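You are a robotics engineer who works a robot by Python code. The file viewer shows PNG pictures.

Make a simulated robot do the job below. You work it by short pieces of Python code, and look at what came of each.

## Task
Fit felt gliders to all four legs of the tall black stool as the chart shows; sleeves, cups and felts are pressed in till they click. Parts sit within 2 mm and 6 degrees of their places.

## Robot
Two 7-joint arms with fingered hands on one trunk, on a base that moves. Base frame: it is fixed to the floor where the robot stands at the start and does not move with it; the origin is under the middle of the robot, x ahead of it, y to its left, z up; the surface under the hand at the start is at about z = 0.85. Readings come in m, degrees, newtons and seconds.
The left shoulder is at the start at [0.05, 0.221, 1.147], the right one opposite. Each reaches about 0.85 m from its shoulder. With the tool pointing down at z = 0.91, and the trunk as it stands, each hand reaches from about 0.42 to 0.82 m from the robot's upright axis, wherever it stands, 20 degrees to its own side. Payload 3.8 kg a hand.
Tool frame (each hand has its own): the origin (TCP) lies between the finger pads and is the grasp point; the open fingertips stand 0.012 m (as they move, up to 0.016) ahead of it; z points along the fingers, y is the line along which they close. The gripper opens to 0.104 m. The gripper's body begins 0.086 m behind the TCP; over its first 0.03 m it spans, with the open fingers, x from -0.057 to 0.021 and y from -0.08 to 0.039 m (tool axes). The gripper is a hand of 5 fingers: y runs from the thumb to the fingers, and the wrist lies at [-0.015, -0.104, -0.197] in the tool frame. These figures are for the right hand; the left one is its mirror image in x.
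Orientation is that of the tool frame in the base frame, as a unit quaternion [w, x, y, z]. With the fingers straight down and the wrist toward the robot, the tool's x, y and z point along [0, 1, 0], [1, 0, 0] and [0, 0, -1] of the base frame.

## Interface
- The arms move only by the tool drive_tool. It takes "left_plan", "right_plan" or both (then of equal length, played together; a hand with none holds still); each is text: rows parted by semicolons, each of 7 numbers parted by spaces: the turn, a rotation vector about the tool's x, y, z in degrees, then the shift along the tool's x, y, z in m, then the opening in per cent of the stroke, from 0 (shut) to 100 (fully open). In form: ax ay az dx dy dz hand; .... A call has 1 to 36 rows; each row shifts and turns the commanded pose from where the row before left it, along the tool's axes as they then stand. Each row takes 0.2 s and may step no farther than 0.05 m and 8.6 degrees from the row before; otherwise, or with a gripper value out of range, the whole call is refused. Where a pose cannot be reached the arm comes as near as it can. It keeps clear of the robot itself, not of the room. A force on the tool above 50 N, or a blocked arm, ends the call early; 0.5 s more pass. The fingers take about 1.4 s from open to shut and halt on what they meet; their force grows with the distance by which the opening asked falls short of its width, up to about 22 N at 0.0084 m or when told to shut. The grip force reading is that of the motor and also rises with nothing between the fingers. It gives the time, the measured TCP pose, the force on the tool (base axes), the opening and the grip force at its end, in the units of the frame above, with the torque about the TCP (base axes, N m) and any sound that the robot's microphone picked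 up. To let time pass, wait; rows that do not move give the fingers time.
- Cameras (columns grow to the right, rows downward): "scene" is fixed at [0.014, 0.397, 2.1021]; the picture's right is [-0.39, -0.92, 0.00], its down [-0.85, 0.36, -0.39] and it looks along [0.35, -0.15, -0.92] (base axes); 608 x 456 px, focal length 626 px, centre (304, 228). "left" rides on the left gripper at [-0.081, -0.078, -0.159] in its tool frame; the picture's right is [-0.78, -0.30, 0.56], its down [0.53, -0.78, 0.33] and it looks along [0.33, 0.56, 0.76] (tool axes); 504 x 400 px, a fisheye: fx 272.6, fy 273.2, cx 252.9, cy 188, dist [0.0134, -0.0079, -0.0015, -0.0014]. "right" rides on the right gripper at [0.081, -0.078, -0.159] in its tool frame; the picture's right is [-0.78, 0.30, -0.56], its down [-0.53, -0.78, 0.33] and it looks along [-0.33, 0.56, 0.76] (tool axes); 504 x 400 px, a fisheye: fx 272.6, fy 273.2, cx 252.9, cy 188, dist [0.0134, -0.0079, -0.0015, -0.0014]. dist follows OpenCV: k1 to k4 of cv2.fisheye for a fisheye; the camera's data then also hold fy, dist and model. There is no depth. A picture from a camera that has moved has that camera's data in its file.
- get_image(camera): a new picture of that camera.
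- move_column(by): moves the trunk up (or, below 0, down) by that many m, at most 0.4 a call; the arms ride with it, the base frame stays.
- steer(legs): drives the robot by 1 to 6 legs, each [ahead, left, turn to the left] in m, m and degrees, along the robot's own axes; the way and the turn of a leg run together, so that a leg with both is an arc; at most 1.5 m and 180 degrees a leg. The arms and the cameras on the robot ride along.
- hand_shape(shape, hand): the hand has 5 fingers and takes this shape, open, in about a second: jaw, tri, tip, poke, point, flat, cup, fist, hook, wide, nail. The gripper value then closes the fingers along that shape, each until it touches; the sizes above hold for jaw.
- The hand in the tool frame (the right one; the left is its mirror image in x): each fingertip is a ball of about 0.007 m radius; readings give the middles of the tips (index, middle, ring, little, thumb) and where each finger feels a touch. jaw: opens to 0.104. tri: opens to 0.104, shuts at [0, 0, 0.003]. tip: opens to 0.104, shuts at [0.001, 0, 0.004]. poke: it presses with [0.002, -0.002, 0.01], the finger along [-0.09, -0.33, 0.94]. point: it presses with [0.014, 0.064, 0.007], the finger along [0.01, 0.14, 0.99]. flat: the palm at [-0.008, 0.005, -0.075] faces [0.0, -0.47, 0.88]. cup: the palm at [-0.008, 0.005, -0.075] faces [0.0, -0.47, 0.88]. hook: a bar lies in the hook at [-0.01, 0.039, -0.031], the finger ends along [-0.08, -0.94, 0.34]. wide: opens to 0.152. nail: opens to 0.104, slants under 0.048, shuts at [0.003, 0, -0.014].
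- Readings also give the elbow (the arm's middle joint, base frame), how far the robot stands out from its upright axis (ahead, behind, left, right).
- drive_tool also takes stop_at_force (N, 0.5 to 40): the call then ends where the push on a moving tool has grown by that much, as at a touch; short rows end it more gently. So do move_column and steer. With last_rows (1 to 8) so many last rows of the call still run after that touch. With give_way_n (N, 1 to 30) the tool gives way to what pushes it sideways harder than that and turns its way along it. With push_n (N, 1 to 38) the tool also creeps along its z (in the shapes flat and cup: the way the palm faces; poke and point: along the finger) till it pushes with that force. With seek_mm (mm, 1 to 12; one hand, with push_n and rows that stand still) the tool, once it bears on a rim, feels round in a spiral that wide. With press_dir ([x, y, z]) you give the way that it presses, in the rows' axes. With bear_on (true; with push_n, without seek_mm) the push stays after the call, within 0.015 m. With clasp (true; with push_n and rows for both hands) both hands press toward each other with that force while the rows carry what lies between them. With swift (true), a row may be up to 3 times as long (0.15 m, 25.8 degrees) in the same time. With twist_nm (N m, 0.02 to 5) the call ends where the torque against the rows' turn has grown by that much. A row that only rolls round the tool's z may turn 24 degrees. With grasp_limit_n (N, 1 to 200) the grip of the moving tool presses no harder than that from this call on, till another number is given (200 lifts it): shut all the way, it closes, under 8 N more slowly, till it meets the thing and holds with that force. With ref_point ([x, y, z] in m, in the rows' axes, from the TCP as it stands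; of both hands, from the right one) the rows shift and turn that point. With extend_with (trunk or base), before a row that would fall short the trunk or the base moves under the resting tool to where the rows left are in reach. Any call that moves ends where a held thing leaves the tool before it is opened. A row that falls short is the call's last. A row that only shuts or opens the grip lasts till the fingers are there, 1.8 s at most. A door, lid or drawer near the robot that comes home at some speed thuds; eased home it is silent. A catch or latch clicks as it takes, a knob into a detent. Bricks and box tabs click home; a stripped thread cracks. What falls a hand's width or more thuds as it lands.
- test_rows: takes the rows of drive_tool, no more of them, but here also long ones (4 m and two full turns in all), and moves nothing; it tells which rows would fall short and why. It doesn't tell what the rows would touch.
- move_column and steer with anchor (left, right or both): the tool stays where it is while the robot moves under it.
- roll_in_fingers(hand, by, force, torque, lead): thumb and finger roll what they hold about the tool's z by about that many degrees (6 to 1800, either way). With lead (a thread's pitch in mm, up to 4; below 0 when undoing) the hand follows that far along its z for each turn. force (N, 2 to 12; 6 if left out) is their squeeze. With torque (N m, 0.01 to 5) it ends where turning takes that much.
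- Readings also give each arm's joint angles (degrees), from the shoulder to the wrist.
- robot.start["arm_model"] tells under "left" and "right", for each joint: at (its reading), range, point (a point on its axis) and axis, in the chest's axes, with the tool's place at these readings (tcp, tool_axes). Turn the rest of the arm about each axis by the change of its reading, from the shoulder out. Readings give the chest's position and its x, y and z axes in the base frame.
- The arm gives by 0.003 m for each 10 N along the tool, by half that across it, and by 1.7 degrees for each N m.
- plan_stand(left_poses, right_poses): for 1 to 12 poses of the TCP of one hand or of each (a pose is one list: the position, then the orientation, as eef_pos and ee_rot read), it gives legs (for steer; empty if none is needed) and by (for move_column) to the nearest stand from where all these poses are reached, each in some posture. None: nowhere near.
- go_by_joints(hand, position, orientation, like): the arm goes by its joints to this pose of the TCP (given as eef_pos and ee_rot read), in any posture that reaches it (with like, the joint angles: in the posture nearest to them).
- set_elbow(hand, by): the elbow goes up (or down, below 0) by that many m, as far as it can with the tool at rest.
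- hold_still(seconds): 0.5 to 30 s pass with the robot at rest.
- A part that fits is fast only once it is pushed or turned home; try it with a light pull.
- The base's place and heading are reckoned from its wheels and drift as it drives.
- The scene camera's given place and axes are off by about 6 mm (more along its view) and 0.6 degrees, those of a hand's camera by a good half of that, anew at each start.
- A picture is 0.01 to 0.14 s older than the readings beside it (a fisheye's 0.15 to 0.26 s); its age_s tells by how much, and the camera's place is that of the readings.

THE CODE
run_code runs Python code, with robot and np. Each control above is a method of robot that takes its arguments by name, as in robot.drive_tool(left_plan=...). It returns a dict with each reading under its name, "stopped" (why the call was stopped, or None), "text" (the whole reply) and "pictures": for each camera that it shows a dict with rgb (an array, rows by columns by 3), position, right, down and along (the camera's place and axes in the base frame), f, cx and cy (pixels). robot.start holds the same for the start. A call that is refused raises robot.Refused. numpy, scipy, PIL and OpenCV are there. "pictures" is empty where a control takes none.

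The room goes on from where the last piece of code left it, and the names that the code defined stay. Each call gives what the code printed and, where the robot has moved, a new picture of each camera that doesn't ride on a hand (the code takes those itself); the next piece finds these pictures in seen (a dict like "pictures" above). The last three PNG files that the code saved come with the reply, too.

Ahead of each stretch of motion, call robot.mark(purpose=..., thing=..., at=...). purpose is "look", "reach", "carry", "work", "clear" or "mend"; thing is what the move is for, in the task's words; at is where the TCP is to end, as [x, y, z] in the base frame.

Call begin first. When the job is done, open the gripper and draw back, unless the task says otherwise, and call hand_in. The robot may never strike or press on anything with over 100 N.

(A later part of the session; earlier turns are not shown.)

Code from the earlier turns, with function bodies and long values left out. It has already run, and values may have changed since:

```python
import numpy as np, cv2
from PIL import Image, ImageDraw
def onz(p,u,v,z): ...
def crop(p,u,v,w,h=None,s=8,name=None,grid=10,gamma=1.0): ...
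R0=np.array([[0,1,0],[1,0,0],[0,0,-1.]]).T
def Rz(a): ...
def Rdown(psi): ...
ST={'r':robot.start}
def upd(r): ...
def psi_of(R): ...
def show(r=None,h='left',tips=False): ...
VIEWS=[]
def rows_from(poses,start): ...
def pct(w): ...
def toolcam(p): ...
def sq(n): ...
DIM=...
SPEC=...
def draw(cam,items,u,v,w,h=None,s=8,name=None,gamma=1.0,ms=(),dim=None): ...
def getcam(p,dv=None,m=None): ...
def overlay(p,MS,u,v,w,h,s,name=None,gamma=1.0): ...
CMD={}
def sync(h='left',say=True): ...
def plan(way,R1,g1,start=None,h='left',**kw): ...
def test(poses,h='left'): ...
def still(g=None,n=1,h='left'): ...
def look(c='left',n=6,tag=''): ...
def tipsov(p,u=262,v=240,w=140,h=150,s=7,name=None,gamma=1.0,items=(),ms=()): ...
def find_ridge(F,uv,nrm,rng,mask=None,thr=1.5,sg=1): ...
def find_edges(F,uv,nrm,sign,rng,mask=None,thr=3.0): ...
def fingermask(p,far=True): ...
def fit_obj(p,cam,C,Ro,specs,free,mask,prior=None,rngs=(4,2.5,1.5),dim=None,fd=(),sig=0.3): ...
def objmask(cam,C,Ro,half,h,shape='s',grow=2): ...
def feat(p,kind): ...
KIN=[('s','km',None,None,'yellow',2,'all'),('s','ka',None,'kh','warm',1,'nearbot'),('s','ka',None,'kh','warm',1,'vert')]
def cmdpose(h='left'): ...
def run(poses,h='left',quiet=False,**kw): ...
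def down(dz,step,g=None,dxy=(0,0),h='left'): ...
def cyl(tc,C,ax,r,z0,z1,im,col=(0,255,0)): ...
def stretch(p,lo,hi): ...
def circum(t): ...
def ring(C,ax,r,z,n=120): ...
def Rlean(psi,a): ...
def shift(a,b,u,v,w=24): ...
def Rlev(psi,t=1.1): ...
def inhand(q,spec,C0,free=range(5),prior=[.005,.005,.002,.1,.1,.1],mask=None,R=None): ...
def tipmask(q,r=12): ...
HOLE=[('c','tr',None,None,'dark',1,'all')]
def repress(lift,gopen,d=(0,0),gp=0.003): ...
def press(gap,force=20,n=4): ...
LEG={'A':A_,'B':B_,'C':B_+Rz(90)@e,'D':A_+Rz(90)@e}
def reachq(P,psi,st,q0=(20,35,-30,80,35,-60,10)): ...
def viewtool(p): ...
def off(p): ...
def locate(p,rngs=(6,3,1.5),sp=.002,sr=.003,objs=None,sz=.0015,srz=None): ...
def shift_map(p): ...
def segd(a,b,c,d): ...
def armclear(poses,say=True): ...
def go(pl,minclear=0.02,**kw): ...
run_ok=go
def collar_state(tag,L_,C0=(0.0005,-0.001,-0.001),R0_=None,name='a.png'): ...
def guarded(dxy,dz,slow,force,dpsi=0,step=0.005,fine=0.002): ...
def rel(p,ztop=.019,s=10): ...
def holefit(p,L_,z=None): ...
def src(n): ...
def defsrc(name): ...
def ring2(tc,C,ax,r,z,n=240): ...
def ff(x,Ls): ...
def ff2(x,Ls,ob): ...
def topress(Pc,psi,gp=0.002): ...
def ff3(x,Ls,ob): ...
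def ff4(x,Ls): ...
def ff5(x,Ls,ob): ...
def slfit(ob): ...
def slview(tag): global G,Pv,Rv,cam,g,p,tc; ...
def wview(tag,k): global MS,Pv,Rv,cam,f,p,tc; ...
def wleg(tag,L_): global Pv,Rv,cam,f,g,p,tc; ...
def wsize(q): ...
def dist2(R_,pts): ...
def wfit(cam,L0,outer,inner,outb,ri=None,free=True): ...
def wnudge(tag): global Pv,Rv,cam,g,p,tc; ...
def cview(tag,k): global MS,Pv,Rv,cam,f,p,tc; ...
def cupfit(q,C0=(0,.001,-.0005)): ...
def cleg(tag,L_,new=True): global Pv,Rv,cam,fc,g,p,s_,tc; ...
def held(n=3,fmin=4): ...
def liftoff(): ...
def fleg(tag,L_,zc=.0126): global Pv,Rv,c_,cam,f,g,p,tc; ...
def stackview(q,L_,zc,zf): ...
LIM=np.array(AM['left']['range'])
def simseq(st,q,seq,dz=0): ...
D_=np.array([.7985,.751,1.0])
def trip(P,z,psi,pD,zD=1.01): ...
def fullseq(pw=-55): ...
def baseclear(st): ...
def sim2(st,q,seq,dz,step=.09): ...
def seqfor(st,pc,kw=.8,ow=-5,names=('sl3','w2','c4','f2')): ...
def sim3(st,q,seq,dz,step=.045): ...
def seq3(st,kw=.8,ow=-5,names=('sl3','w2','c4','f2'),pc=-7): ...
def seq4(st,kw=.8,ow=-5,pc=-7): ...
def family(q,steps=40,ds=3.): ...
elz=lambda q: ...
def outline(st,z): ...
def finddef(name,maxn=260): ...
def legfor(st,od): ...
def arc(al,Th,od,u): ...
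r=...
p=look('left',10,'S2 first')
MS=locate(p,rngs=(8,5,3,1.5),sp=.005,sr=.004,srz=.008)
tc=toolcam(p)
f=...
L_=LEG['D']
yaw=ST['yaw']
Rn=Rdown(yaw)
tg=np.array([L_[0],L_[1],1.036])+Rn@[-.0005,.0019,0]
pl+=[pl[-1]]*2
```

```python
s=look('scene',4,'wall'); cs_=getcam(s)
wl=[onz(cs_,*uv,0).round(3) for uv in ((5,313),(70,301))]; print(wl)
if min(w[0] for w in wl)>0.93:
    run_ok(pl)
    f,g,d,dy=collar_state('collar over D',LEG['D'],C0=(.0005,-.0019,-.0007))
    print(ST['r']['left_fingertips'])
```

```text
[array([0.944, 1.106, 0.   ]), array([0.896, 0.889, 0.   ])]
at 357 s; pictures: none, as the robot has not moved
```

```python
crop(s,130,200,260,340,s=4,grid=20).save('a.png')
print(defsrc('crop'))
for i,v in enumerate(VIEWS):
    if v['cam']=='scene' or 'C' in v['tag'] or i<12: print(i,v['cam'],v['tag'],end=' | ')
```

```text
["#lib.py\ndef crop(p,u,v,w,h=None,s=8,name=None,grid=10,gamma=1.0):\n    h=h or w; u0=int(round(u-w/2)); v0=int(round(v-h/2))\n    a=p['rgb']\n    if gamma!=1: a=(255*(a/255.)**gamma).astype(np.uint8)\n    im=Image.fromarray(a).crop((u0,v0,u0+w,v0+h)).resize((w*s,h*s),Image.BICUBIC)\n    d=ImageDraw.Draw(im)\n    if grid:\n        for x in range((u0//grid+1)*grid,u0+w,grid):\n            X=(x-u0+.5)*s; d.line([X,0,X,8],fill=(0,255,255)); d.text((X+2,8),str(x),fill=(0,255,255))\n        for y in range((v0//grid+1)*grid,v0+h,grid):\n            Y=(y-v0+.5)*s; d.line([0,Y,8,Y],fill=(0,255,255)); d.text((10,Y-4),str(y),fill=(0,255,255))\n    im.info['o']=(u0,v0,s)\n    if name: im.save(name)\n    return im"]
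0 scene start | 1 left start | 2 right start | 3 left raised | 4 right raised | 5 scene raised | 6 left pre k4 | 7 left at k4 | 8 left grip k4 | 9 left over B | 10 left near B | 11 left on B | 26 scene after sl B | 60 scene B done | 70 left collar over C | 71 left collar on C | 72 left collar C done | 78 left sl over C | 79 left sl over C b | 80 left sl near C | 81 left sl in C | 82 left sl rim C | 83 left sl near C2 | 84 left sl in C2 | 85 left sl loose C | 86 left sl dropped C | 87 left sl pressed C | 101 scene chart | 118 left w over C | 119 left w on C | 120 left w done C | 121 left w hung C | 122 left nudge C0 | 123 left nudge C1 | 124 left w done C2 | 128 left cup over C | 129 left cup near C | 130 left cup in C | 131 left cup press hover C | 132 left cup pressed C | 149 left felt over C | 150 left felt in C | 151 left done C | 154 scene before D drive | 156 scene wall |
at 357 s; pictures: a.png
```

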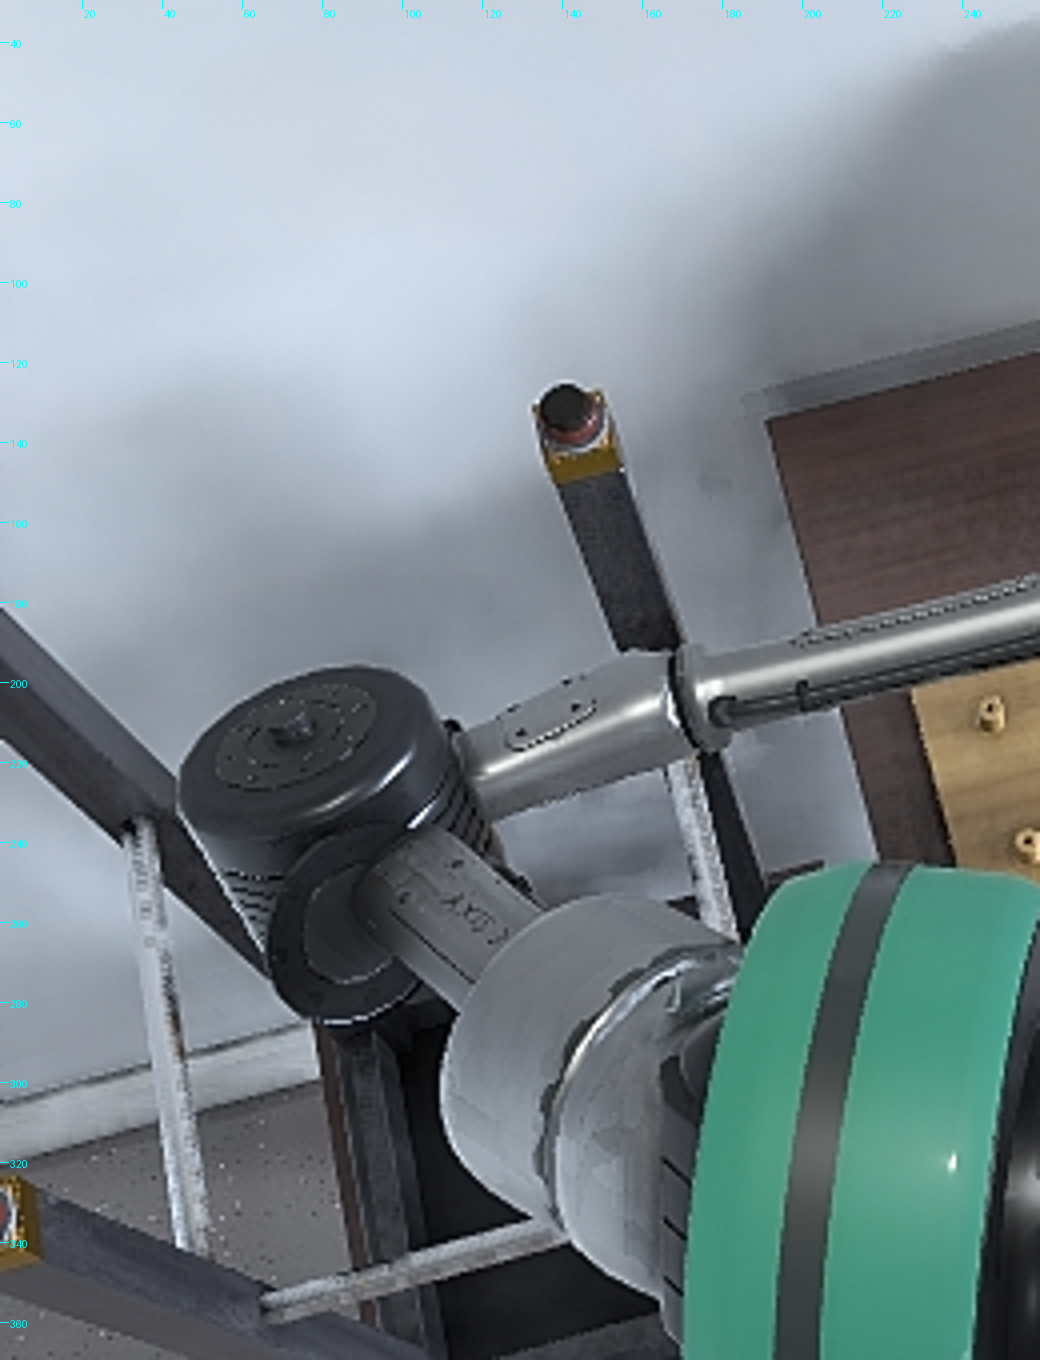

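```python
for nm,uv,z in (('skirt',(10,319),0),('skirt',(78,299),0),('tab',(191,135),.85),('tab',(259,118),.85),('Atop',(141,131),1.021)):
    X=onz(cs_,*uv,z); print(nm,X.round(3),'along stool x: %.3f'%((Rz(7.15)@X)[0]))
for k,v in LEG.items(): print(k,(Rz(7.15)@v).round(3))
Image.fromarray(VIEWS[0]['rgb']).resize((1216,912),Image.BICUBIC).save('a.png')
ids=[i for i,v in enumerate(VIEWS) if v['cam']=='left' and v['tag'].endswith(' A')]; print([(i,VIEWS[i]['tag'],round(psi_of(VIEWS[i]['R']),1)) for i in ids])
Image.fromarray(VIEWS[ids[0]]['rgb']).resize((1008,800),Image.BICUBIC).save('b.png')
```

```text
skirt [0.916 1.095 0.   ] along stool x: 0.773
skirt [0.892 0.862 0.   ] along stool x: 0.778
tab [0.816 0.326 0.85 ] along stool x: 0.769
tab [0.796 0.165 0.85 ] along stool x: 0.769
Atop [0.755 0.424 1.021] along stool x: 0.696
A [0.7   0.511 1.   ]
B [0.369 0.514 0.998]
C [0.373 0.843 1.   ]
D [0.702 0.841 1.   ]
[(64, 'collar over A', -7.0), (65, 'collar on A', -7.4), (66, 'collar on A', -7.4), (67, 'collar on A', -7.0), (91, 'sl over A', 0.0), (92, 'sl near A', -0.2), (93, 'sl in A', -0.2), (95, 'sl loose A', -0.2), (96, 'sl lean A', -0.2), (97, 'sl regrip A', -0.2), (106, 'sl dropped A', 0.0), (107, 'sl pressed A', -0.0), (112, 'w over A', -7.1), (113, 'w on A', -7.1), (114, 'w done A', -7.1), (136, 'cup over A', -2.1), (137, 'cup in A', -2.1), (138, 'cup press hover A', -2.1), (139, 'cup pressed A', -2.1), (143, 'felt over A', -4.1), (144, 'felt in A', -4.0), (145, 'felt pull A', -4.1), (146, 'done A', -4.1)]
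at 357 s; pictures: a.png, b.png
```

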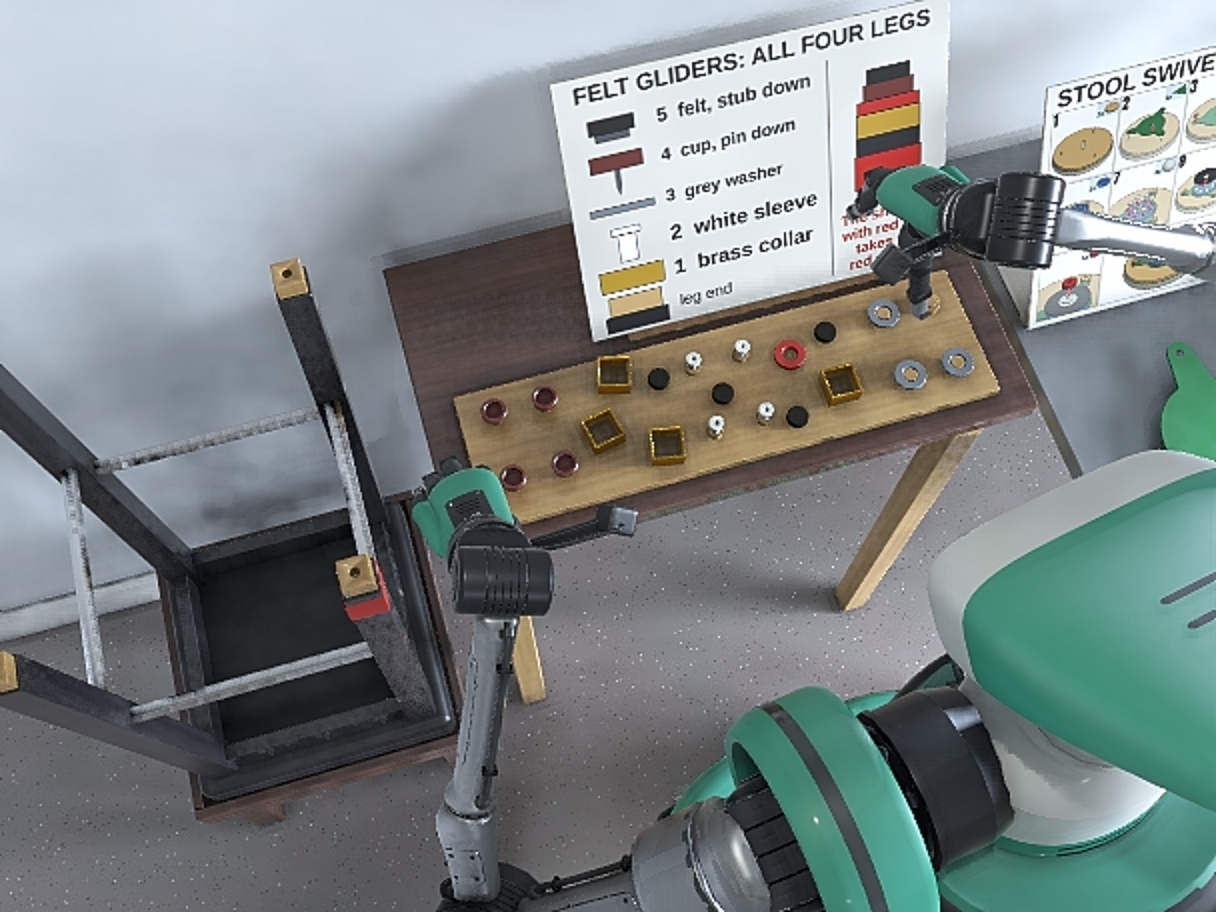

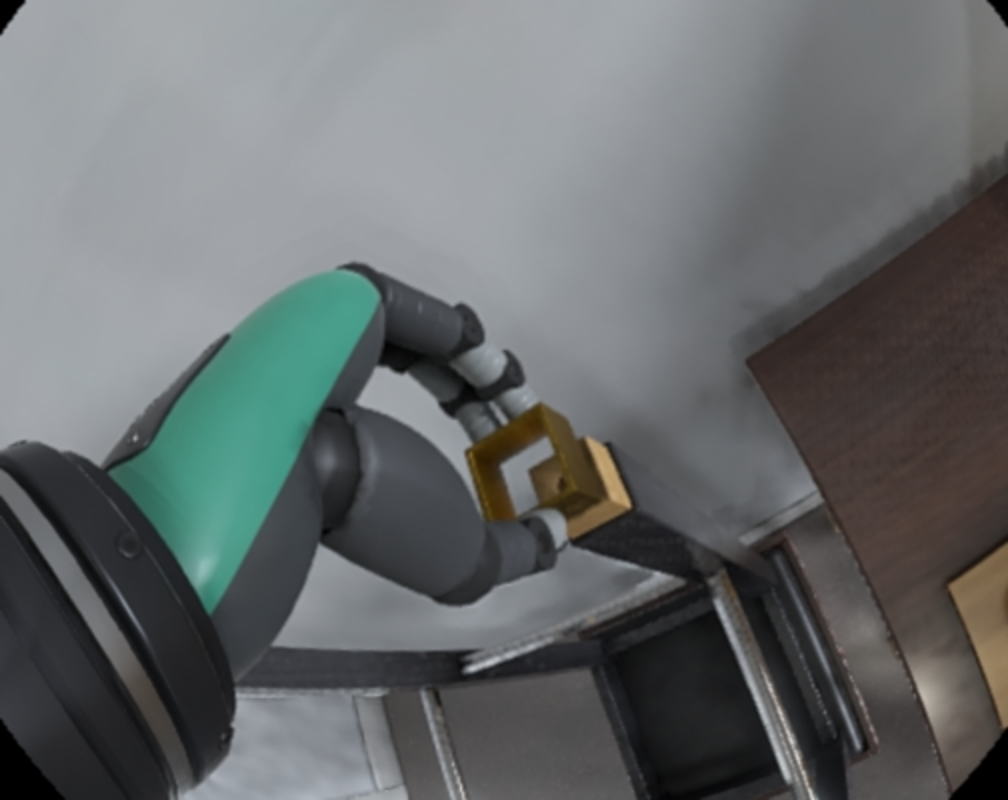

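```python
robot.mark(purpose='carry',thing='brass collar',at=[L_[0],L_[1],0.997])
run_ok(pl)
f,g,d,dy=collar_state('collar over D',LEG['D'],C0=(.0005,-.0019,-.0007))
print(ST['r']['left_fingertips'])
```

```text
arm clearance (np.float64(0.174), 'B elbow', 0) end q [ 45.  82. -71.  37. 133. -40. -42.] elbow [0.417 0.644 1.334]
t 361.9 P [0.8026 0.7433 1.0349] psi -7.54 z [0.0002 0.0028] F [-0.1, 0.3, -1.4] T [0.02, 0.01, 0.01] w 0.0289 g 14.9 stop None
    q [44.1, 82.2, -69.7, 37.5, 132.2, -39.1, -41.8] elb [0.4157, 0.6442, 1.3346]
     left_mean force [0.16, 0.0, -0.49]
     left_touch [[-0.0097, 0.0167, 0.0045], [0.009, 0.0157, 0.0035], None, None, [0.0, -0.0197, 0.003]]
     right_mean force [-0.19, 0.06, 0.19]
     left joints allow a turn about the tool's z of [10.0, -10.0]
   off [-1.35 -2.62 -1.7 ]
   collar in tool [ 0.04 -4.04 -0.65] tilt [-0.04 -0.63] med 0.15 | leg [0.8007 0.7479 1.    ] med 0.07 n 18 | d [  2.57   3.26 -15.96] dyaw 1.54
[[-0.0087, 0.0201, 0.0043], [0.0096, 0.0208, 0.0041], [0.0252, -0.0047, -0.0651], [0.0364, -0.0062, -0.0695], [0.0002, -0.0247, 0.0032]]
at 362 s; pictures: scene, a.png
```

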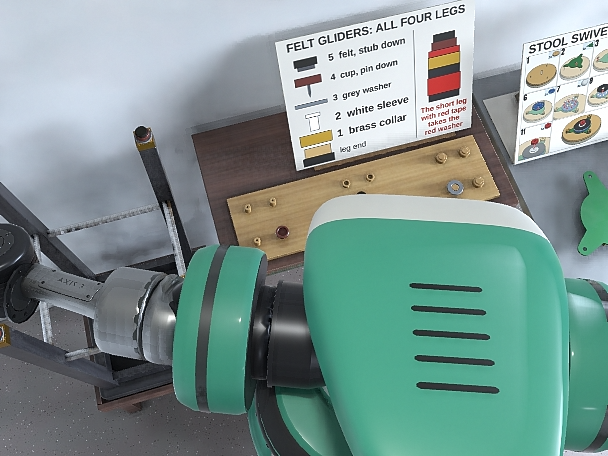

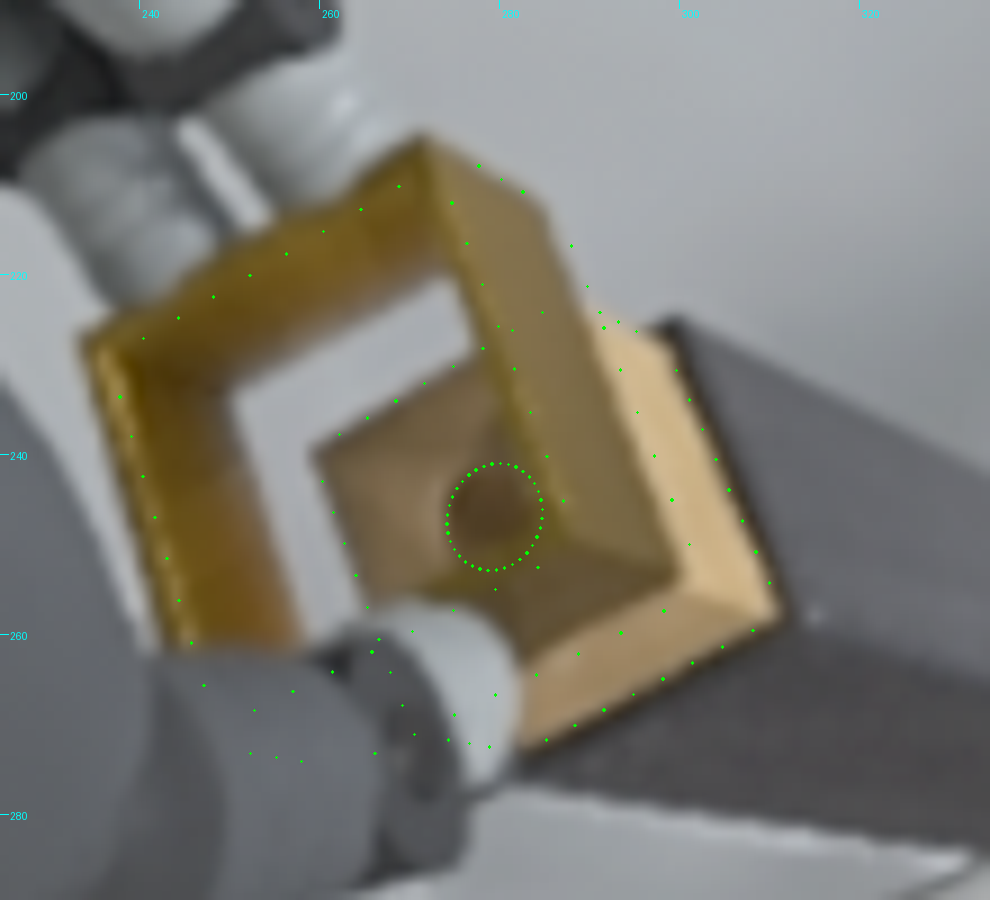

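```python
p=VIEWS[-1]; cam=getcam(p); tc=toolcam(p); Pv,Rv=viewtool(p); print(DIM)
print(SPEC['t'],KIN)
Ct=np.array([.0005,-.0019,-.0007])
f=fit_obj(p,tc,Ct,R0.T,KIN,range(6),fingermask(p,False),prior=[.001,.001,.001,.02,.02,.03],rngs=(1.5,1.2)); print(f['C']*1000,np.degrees(f['x'][3:]),f['med'],f['n'])
mk=fingermask(p)|objmask(tc,f['C'],f['R'],.018,.019,grow=1)
sp=[('s','ta',None,'th','warm',1,'nearbot'),('s','ta',None,'th','warm',1,'vert')]
for free in ((0,1,5),(0,1,2,5)):
    g=fit_obj(p,cam,LEG['D'],Rz(ST['yaw']),sp,free,mk,prior=[.005]*3+[.03]*3,rngs=(3,2,1.5))
    print(g['C'],np.degrees(g['x'][5]),g['med'],g['n'],'in tool',Rv.T@(g['C']-Pv)*1000, 'legyaw',np.degrees(np.arctan2(g['R'][1,0],g['R'][0,0])),'psi',psi_of(Rv),Rv[:,2])
h=holefit(p,g['C'],1.0); print(h['C'],h['med'],h['n'])
draw(cam,[(Pv+Rv@f['C'],Rv@f['R'],KIN),(g['C'],g['R'],SPEC['t'])],275,240,90,90,12,'a.png',gamma=.75)
for i in (64,70):
    q=VIEWS[i]; print(q['tag'],viewtool(q)[0],q['cmd'][0],q['P'])
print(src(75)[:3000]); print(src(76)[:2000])
```

```text
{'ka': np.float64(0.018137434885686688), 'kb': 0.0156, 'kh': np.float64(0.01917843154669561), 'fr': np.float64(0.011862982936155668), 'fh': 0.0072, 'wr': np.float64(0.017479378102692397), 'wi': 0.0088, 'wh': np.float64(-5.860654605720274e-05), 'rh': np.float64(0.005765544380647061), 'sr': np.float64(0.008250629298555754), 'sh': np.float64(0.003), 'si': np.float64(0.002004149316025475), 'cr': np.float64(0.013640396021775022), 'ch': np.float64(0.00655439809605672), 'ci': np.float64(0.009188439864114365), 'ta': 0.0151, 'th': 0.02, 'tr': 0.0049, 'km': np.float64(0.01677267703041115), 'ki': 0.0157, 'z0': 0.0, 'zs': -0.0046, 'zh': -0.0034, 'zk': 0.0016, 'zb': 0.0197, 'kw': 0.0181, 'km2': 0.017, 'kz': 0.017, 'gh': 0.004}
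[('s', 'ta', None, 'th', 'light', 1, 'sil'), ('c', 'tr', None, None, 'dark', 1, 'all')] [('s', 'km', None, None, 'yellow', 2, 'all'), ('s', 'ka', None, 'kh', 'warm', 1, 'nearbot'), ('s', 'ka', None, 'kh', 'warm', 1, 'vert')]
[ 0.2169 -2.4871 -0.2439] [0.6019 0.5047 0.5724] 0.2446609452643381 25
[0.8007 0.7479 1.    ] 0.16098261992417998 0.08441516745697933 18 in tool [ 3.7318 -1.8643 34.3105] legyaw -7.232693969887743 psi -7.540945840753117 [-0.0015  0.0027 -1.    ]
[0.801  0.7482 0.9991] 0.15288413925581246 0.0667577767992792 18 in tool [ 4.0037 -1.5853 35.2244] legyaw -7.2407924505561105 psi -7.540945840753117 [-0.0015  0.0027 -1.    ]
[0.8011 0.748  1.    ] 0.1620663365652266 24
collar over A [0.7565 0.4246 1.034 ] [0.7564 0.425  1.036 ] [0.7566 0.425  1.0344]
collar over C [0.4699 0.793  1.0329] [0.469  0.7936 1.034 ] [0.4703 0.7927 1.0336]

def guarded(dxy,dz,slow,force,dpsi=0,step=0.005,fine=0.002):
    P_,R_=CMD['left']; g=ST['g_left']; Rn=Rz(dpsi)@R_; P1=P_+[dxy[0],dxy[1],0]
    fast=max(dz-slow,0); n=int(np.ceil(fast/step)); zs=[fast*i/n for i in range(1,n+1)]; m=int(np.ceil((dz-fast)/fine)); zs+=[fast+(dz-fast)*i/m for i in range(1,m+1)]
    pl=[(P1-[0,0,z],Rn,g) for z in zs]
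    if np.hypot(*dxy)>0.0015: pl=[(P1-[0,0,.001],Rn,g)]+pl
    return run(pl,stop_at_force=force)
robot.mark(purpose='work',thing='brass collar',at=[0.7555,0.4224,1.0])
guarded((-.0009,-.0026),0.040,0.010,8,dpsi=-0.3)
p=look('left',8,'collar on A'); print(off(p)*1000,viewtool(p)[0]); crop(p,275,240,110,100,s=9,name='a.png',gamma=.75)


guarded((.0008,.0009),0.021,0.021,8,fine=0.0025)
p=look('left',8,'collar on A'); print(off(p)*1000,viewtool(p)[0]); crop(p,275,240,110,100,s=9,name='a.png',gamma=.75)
at 362 s; pictures: a.png
```

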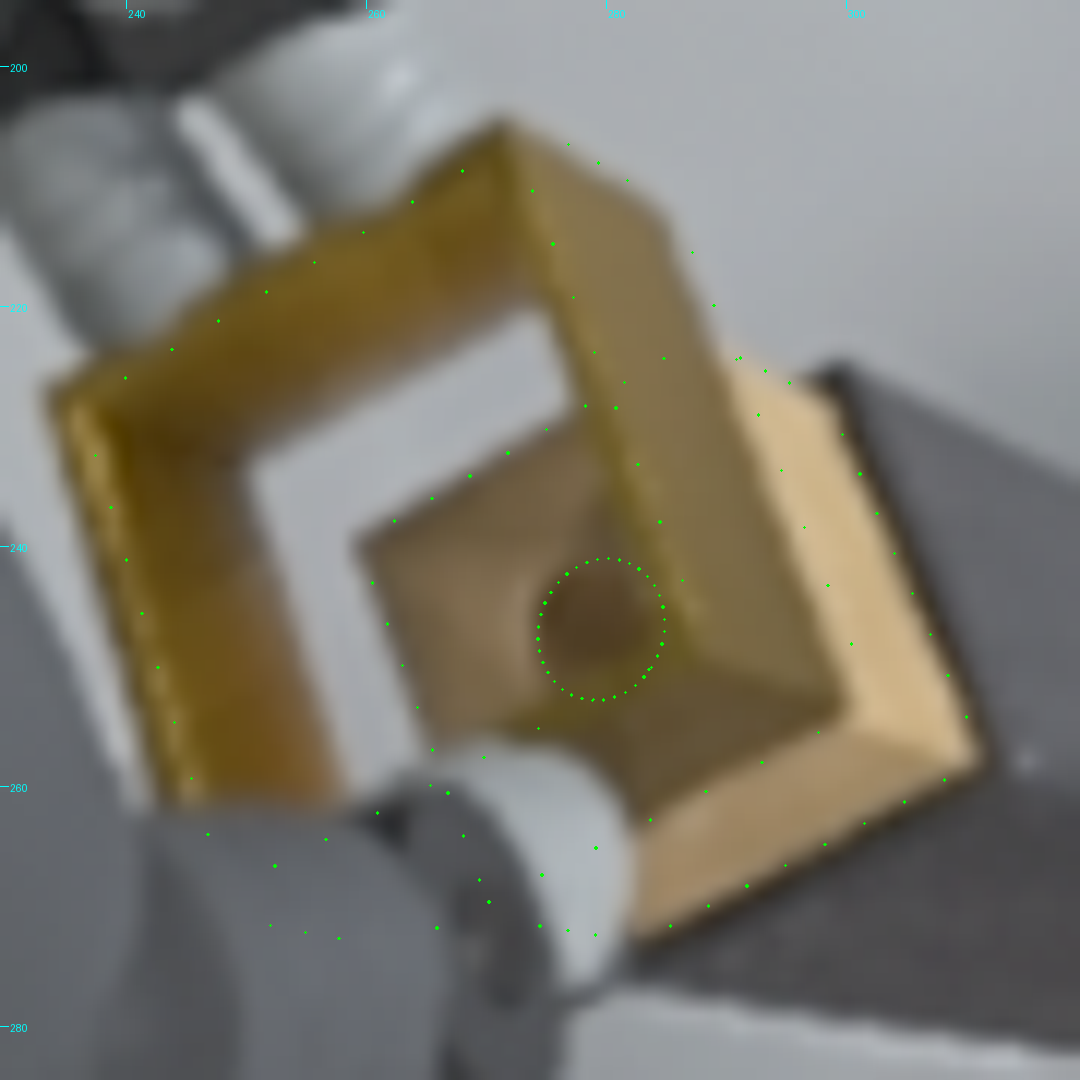

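```python
robot.mark(purpose='work',thing='brass collar',at=[0.8025,0.747,0.997])
P_,R_=CMD['left']; tg=P_+[.0004,.0033,-.012]
pl=plan([P_+[.0004,.003,-.005],tg],Rz(0.2)@R_,0,rad=.004,v=.006); pl+=[pl[-1]]*2
run(pl,stop_at_force=6)
def legintool(p,Ct=np.array([.0005,-.0019,-.0007]),name='a.png'):
    cam=getcam(p); tc=toolcam(p); Pv,Rv=viewtool(p)
    mk=fingermask(p)|objmask(tc,Ct,R0.T,.018,.019,grow=1)
    for free in ((0,1,2,5),(0,1,5)):
        g=fit_obj(p,cam,LEG['D'],Rz(ST['yaw']),sp,free,mk,prior=[.005]*3+[.03]*3,rngs=(3,2,1.5))
        print(g['C'],g['med'],g['n'],'in tool',Rv.T@(g['C']-Pv)*1000, 'legyaw %.2f'%np.degrees(np.arctan2(g['R'][1,0],g['R'][0,0])),'psi %.2f'%psi_of(Rv))
    draw(cam,[(Pv+Rv@Ct,Rv@R0.T,KIN),(g['C'],g['R'],SPEC['t'])],275,240,90,90,12,name,gamma=.75); return g
p=look('left',10,'collar near D'); print(off(p)*1000,viewtool(p)[0]); g=legintool(p)
```

```text
t 363.3 P [0.8038 0.7483 1.0231] psi -7.54 z [-0.0011  0.0043] F [0.3, -0.5, -1.2] T [0.0, 0.01, 0.01] w 0.0289 g 14.6 stop None
    q [43.5, 78.8, -68.6, 31.6, 134.1, -40.4, -45.7] elb [0.4232, 0.634, 1.3225]
     left_mean force [0.5, 0.21, -0.38]
     left_touch [[-0.0091, 0.0156, 0.0037], [0.0089, 0.0162, 0.0042], None, None, [0.0001, -0.0201, 0.003]]
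     right_mean force [-0.14, -0.26, -0.41]
     left joints allow a turn about the tool's z of [0.0, -10.0]
[-0.6797 -0.1205 -1.5847] [0.8032 0.7497 1.0224]
[0.8015 0.7482 0.9993] 0.07695504647785069 19 in tool [-1.8032 -1.4985 23.0693] legyaw -7.42 psi -7.51
[0.8012 0.748  1.    ] 0.07882230964547368 19 in tool [-1.987  -1.715  22.4099] legyaw -7.38 psi -7.51
at 363 s; pictures: scene, a.png
```

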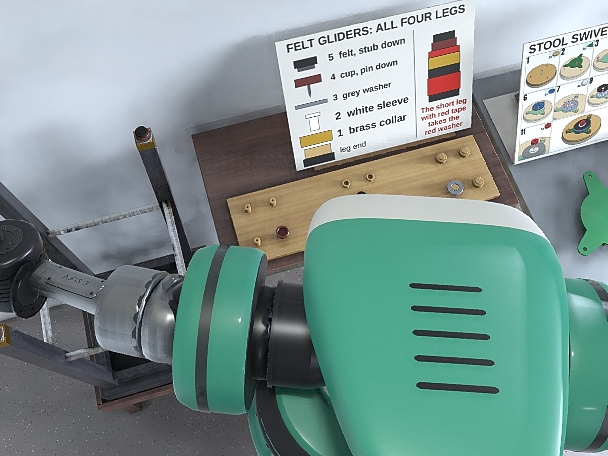

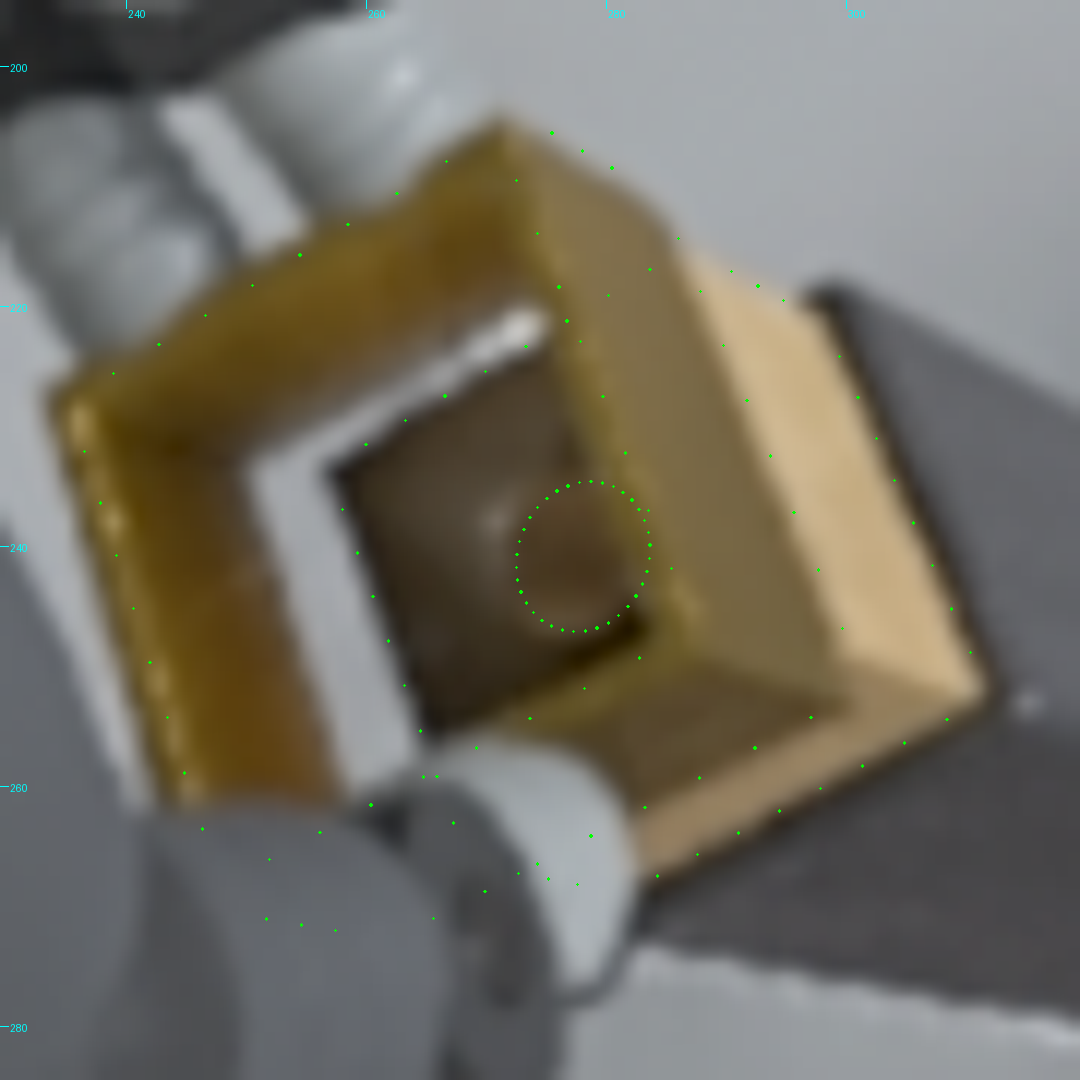

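```python
print(LIM); P_,R_=CMD['left']
pl=[(P_+[-.0002,-.0024,-z],R_,0) for z in np.arange(.002,.034,.003)]
print(test(pl)); 
for n in (3,7,9,11): armclear(pl[:n])
print(robot.test_rows(left_plan=rows_from(pl,CMD['left']))['text'][:600])
```

```text
[[ -66.  170.]
 [ -23.  147.]
 [-147.  147.]
 [   2.  144.]
 [-164.  164.]
 [-115.  115.]
 [-172.  172.]]
every row is in reach
   arm clearance (np.float64(0.172), 'D fore', 2) end q [ 43.  78. -69.  32. 135. -40. -46.] elbow [0.424 0.633 1.319]
   arm clearance (np.float64(0.161), 'D fore', 6) end q [ 42.  76. -68.  28. 136. -40. -48.] elbow [0.429 0.626 1.31 ]
   arm clearance (np.float64(0.156), 'D fore', 8) end q [ 42.  74. -68.  26. 137. -40. -49.] elbow [0.432 0.621 1.304]
   arm clearance (np.float64(0.151), 'D fore', 10) end q [ 42.  72. -67.  23. 137. -41. -51.] elbow [0.436 0.615 1.298]
every row is in reach
left fingertips at the last pose, as now bent (base frame): [[0.823, 0.736, 0.988], [0.826, 0.754, 0.988], [0.803, 0.773, 1.057], [0.803, 0.785, 1.062], [0.779, 0.751, 0.989]]
at 363 s; pictures: scene
```

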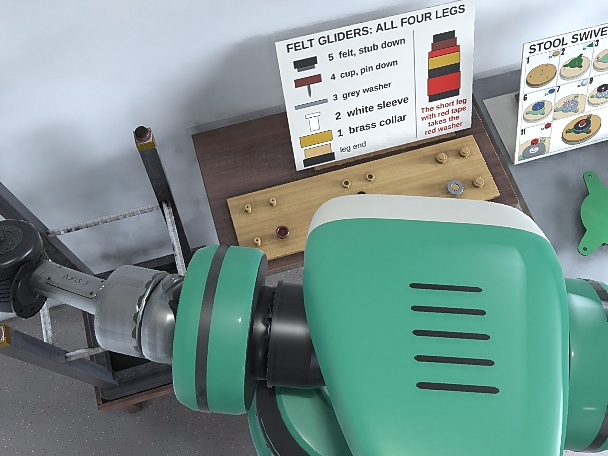

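```python
P_,R_=CMD['left']; tg=P_+[-.0001,-.0023,-.002]
run([(tg,R_,0)]*3,stop_at_force=6)
p=look('left',10,'collar near D2'); print(off(p)*1000,viewtool(p)[0]); g=legintool(p); Pv,Rv=viewtool(p)
need=(Rv.T@(g['C']-Pv))[:2]-[.0005,-.0019]; print('need tool',need*1000)
if np.abs(need).max()<.0007 and not ST['r']['stopped']:
    dxy=(Rv@np.r_[need,0])[:2]*.7
    guarded(dxy,0.028,0.009,8,step=.003)
    p=look('left',8,'collar on D'); print(off(p)*1000,viewtool(p)[0]); crop(p,275,240,110,100,s=9,name='b.png',gamma=.75)
```

```text
t 364.1 P [0.8028 0.7467 1.0222] psi -7.54 z [-0.0011  0.0043] F [-0.9, 0.4, -1.0] T [-0.02, 0.03, -0.01] w 0.0289 g 14.6 stop None
    q [43.3, 78.9, -68.7, 32.3, 134.0, -39.9, -45.3] elb [0.4232, 0.634, 1.3225]
     left_mean force [0.31, -0.06, -0.54]
     left_touch [[-0.0096, 0.0163, 0.0042], [0.0089, 0.016, 0.0044], None, None, [0.001, -0.02, 0.0023]]
     right_mean force [-0.26, 0.02, 0.16]
     left joints allow a turn about the tool's z of [0.0, -10.0]
[-1.0319 -0.55   -0.8991] [0.8027 0.747  1.0211]
[0.801  0.7474 0.9997] 0.06201138191688217 17 in tool [ 0.1699 -1.7994 21.4242] legyaw -7.44 psi -7.54
[0.8008 0.7474 1.    ] 0.07919202136773057 17 in tool [ 0.0748 -1.906  21.1039] legyaw -7.43 psi -7.54
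need tool [-0.4252 -0.006 ]
t 367.2 P [0.8042 0.7463 0.9992] psi -7.46 z [-0.0011  0.0043] F [-1.5, 0.3, 2.5] T [-0.04, -0.02, 0.04] w 0.0288 g 15.1 stop stopped in row 12 (left hand): the force on the tool changed by as much as was asked; the commanded pose now lies on the row's line, as far along as the tool got
    q [42.9, 73.0, -66.6, 23.6, 135.1, -41.3, -50.1] elb [0.4354, 0.617, 1.302]
     left_touch [[-0.0091, 0.0146, 0.0044], [0.0099, 0.0158, 0.0041], None, None, [0.0001, -0.02, 0.0032]]
     left joints allow a turn about the tool's z of [0.0, -10.0]
     stopped in row 12 (left hand) the force on the tool changed by as much as was asked; the commanded pose now lies on the row's line, as far along as the tool got
   sync d [0.21 0.11 4.37] [-0.    0.    0.01]
   cmd [0.8039 0.7473 0.9984]
[ 0.0137 -1.2046  0.074 ] [0.8039 0.7461 0.9984]
at 367 s; pictures: scene, a.png, b.png
```

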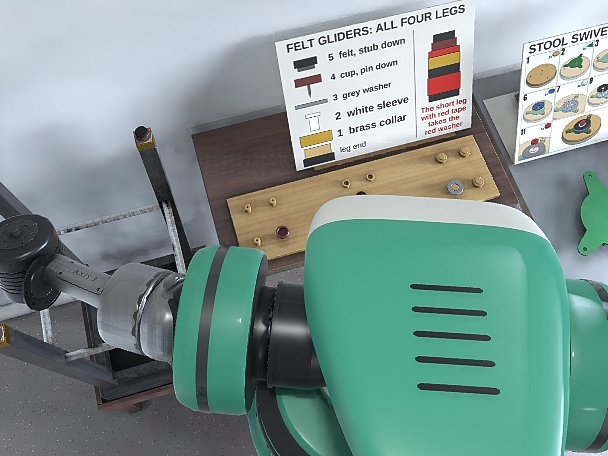

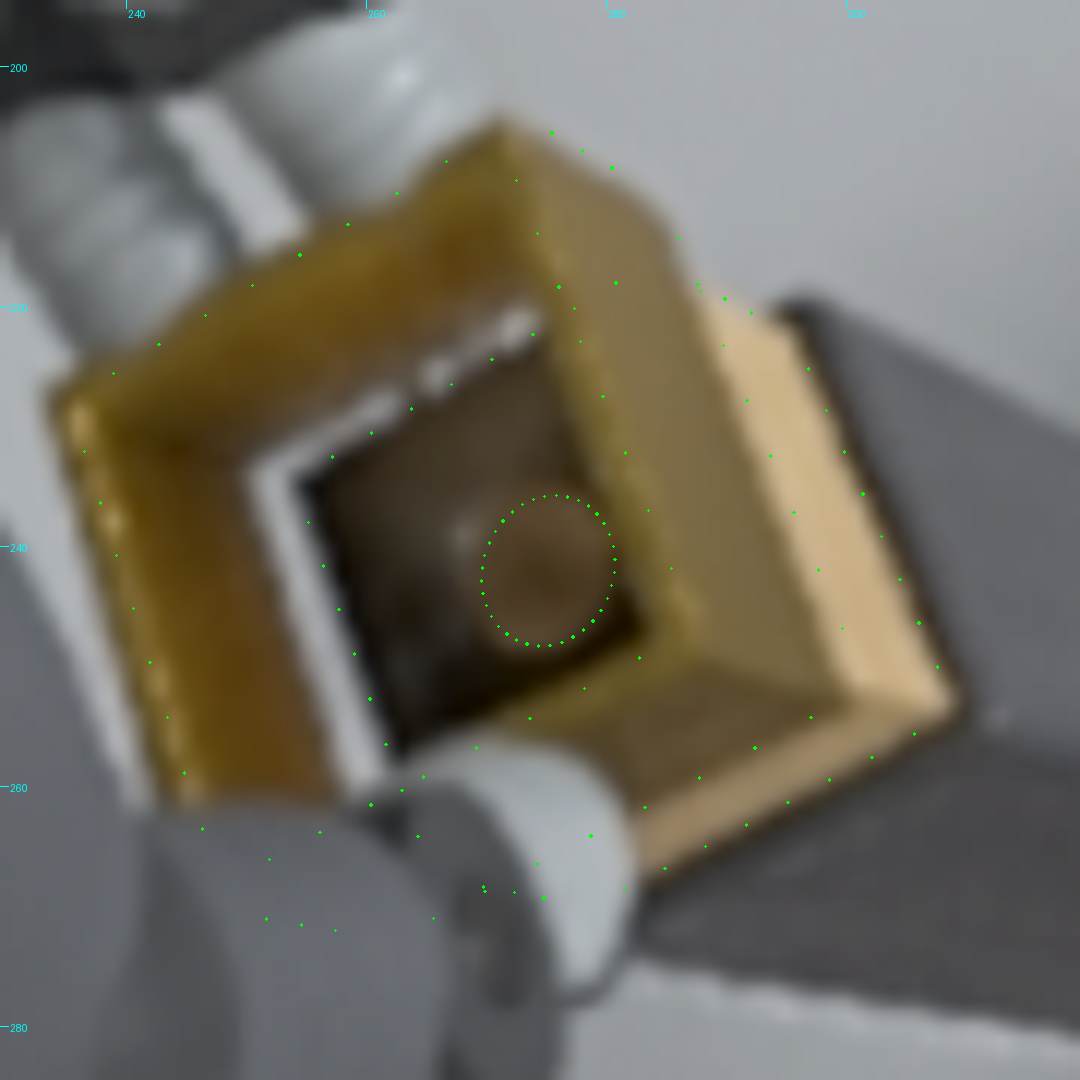

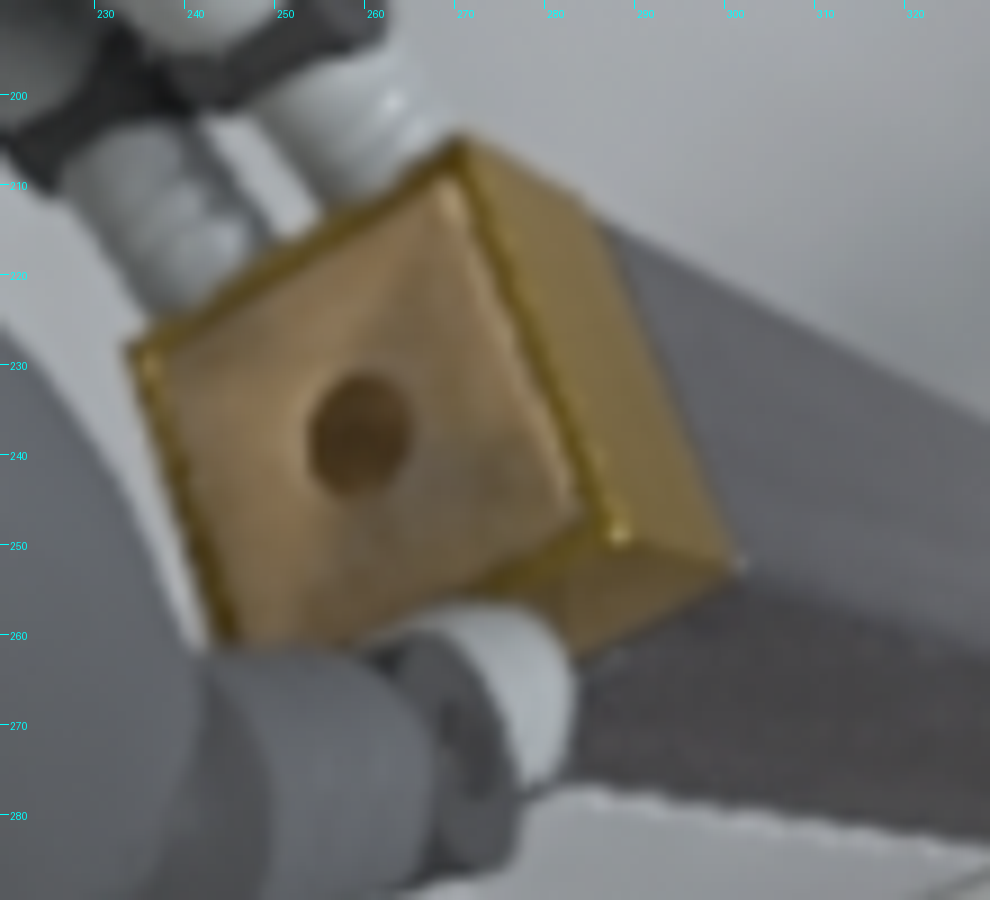

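```python
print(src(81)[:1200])
P_,R_=CMD['left']; g_=pct(0.049)
robot.mark(purpose='clear',thing='brass collar',at=[P_[0],P_[1],P_[2]+.047])
pl=[(P_+[0,0,.0005],R_,g_),(P_+[0,0,.0012],R_,g_),(P_+[0,0,.002],R_,g_)]+plan([P_+[-.001,0,.047]],R_,g_,start=(P_+[0,0,.002],R_),g0=g_,v=.014); pl+=[pl[-1]]*2
run_ok(pl,grasp_limit_n=200)
p=look('left',10,'collar D done'); print(off(p)*1000); h=holefit(p,LEG['D']); print(h['C'],h['med'],h['n']); cam=getcam(p)
draw(cam,[(h['C'],np.eye(3),HOLE),(h['C']-[0,0,.0008],Rz(ST['yaw']),KIN)],285,245,90,90,11,'a.png',gamma=.75)
crop(VIEWS[72],285,245,90,90,s=11,name='b.png',gamma=.75)
```

```text
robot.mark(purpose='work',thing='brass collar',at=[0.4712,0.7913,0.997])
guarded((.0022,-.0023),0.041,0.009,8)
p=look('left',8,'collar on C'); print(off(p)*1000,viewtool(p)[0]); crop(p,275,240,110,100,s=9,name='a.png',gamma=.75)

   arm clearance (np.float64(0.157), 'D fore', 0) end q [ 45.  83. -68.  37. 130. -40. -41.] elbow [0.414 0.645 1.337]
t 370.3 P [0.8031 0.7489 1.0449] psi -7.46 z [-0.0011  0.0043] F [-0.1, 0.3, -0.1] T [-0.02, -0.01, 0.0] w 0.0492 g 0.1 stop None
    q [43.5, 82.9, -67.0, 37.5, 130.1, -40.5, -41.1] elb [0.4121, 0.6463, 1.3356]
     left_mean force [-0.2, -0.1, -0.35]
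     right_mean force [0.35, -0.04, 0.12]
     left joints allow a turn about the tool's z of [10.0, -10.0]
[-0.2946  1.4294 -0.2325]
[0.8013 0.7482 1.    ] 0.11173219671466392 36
at 370 s; pictures: scene, a.png, b.png
```

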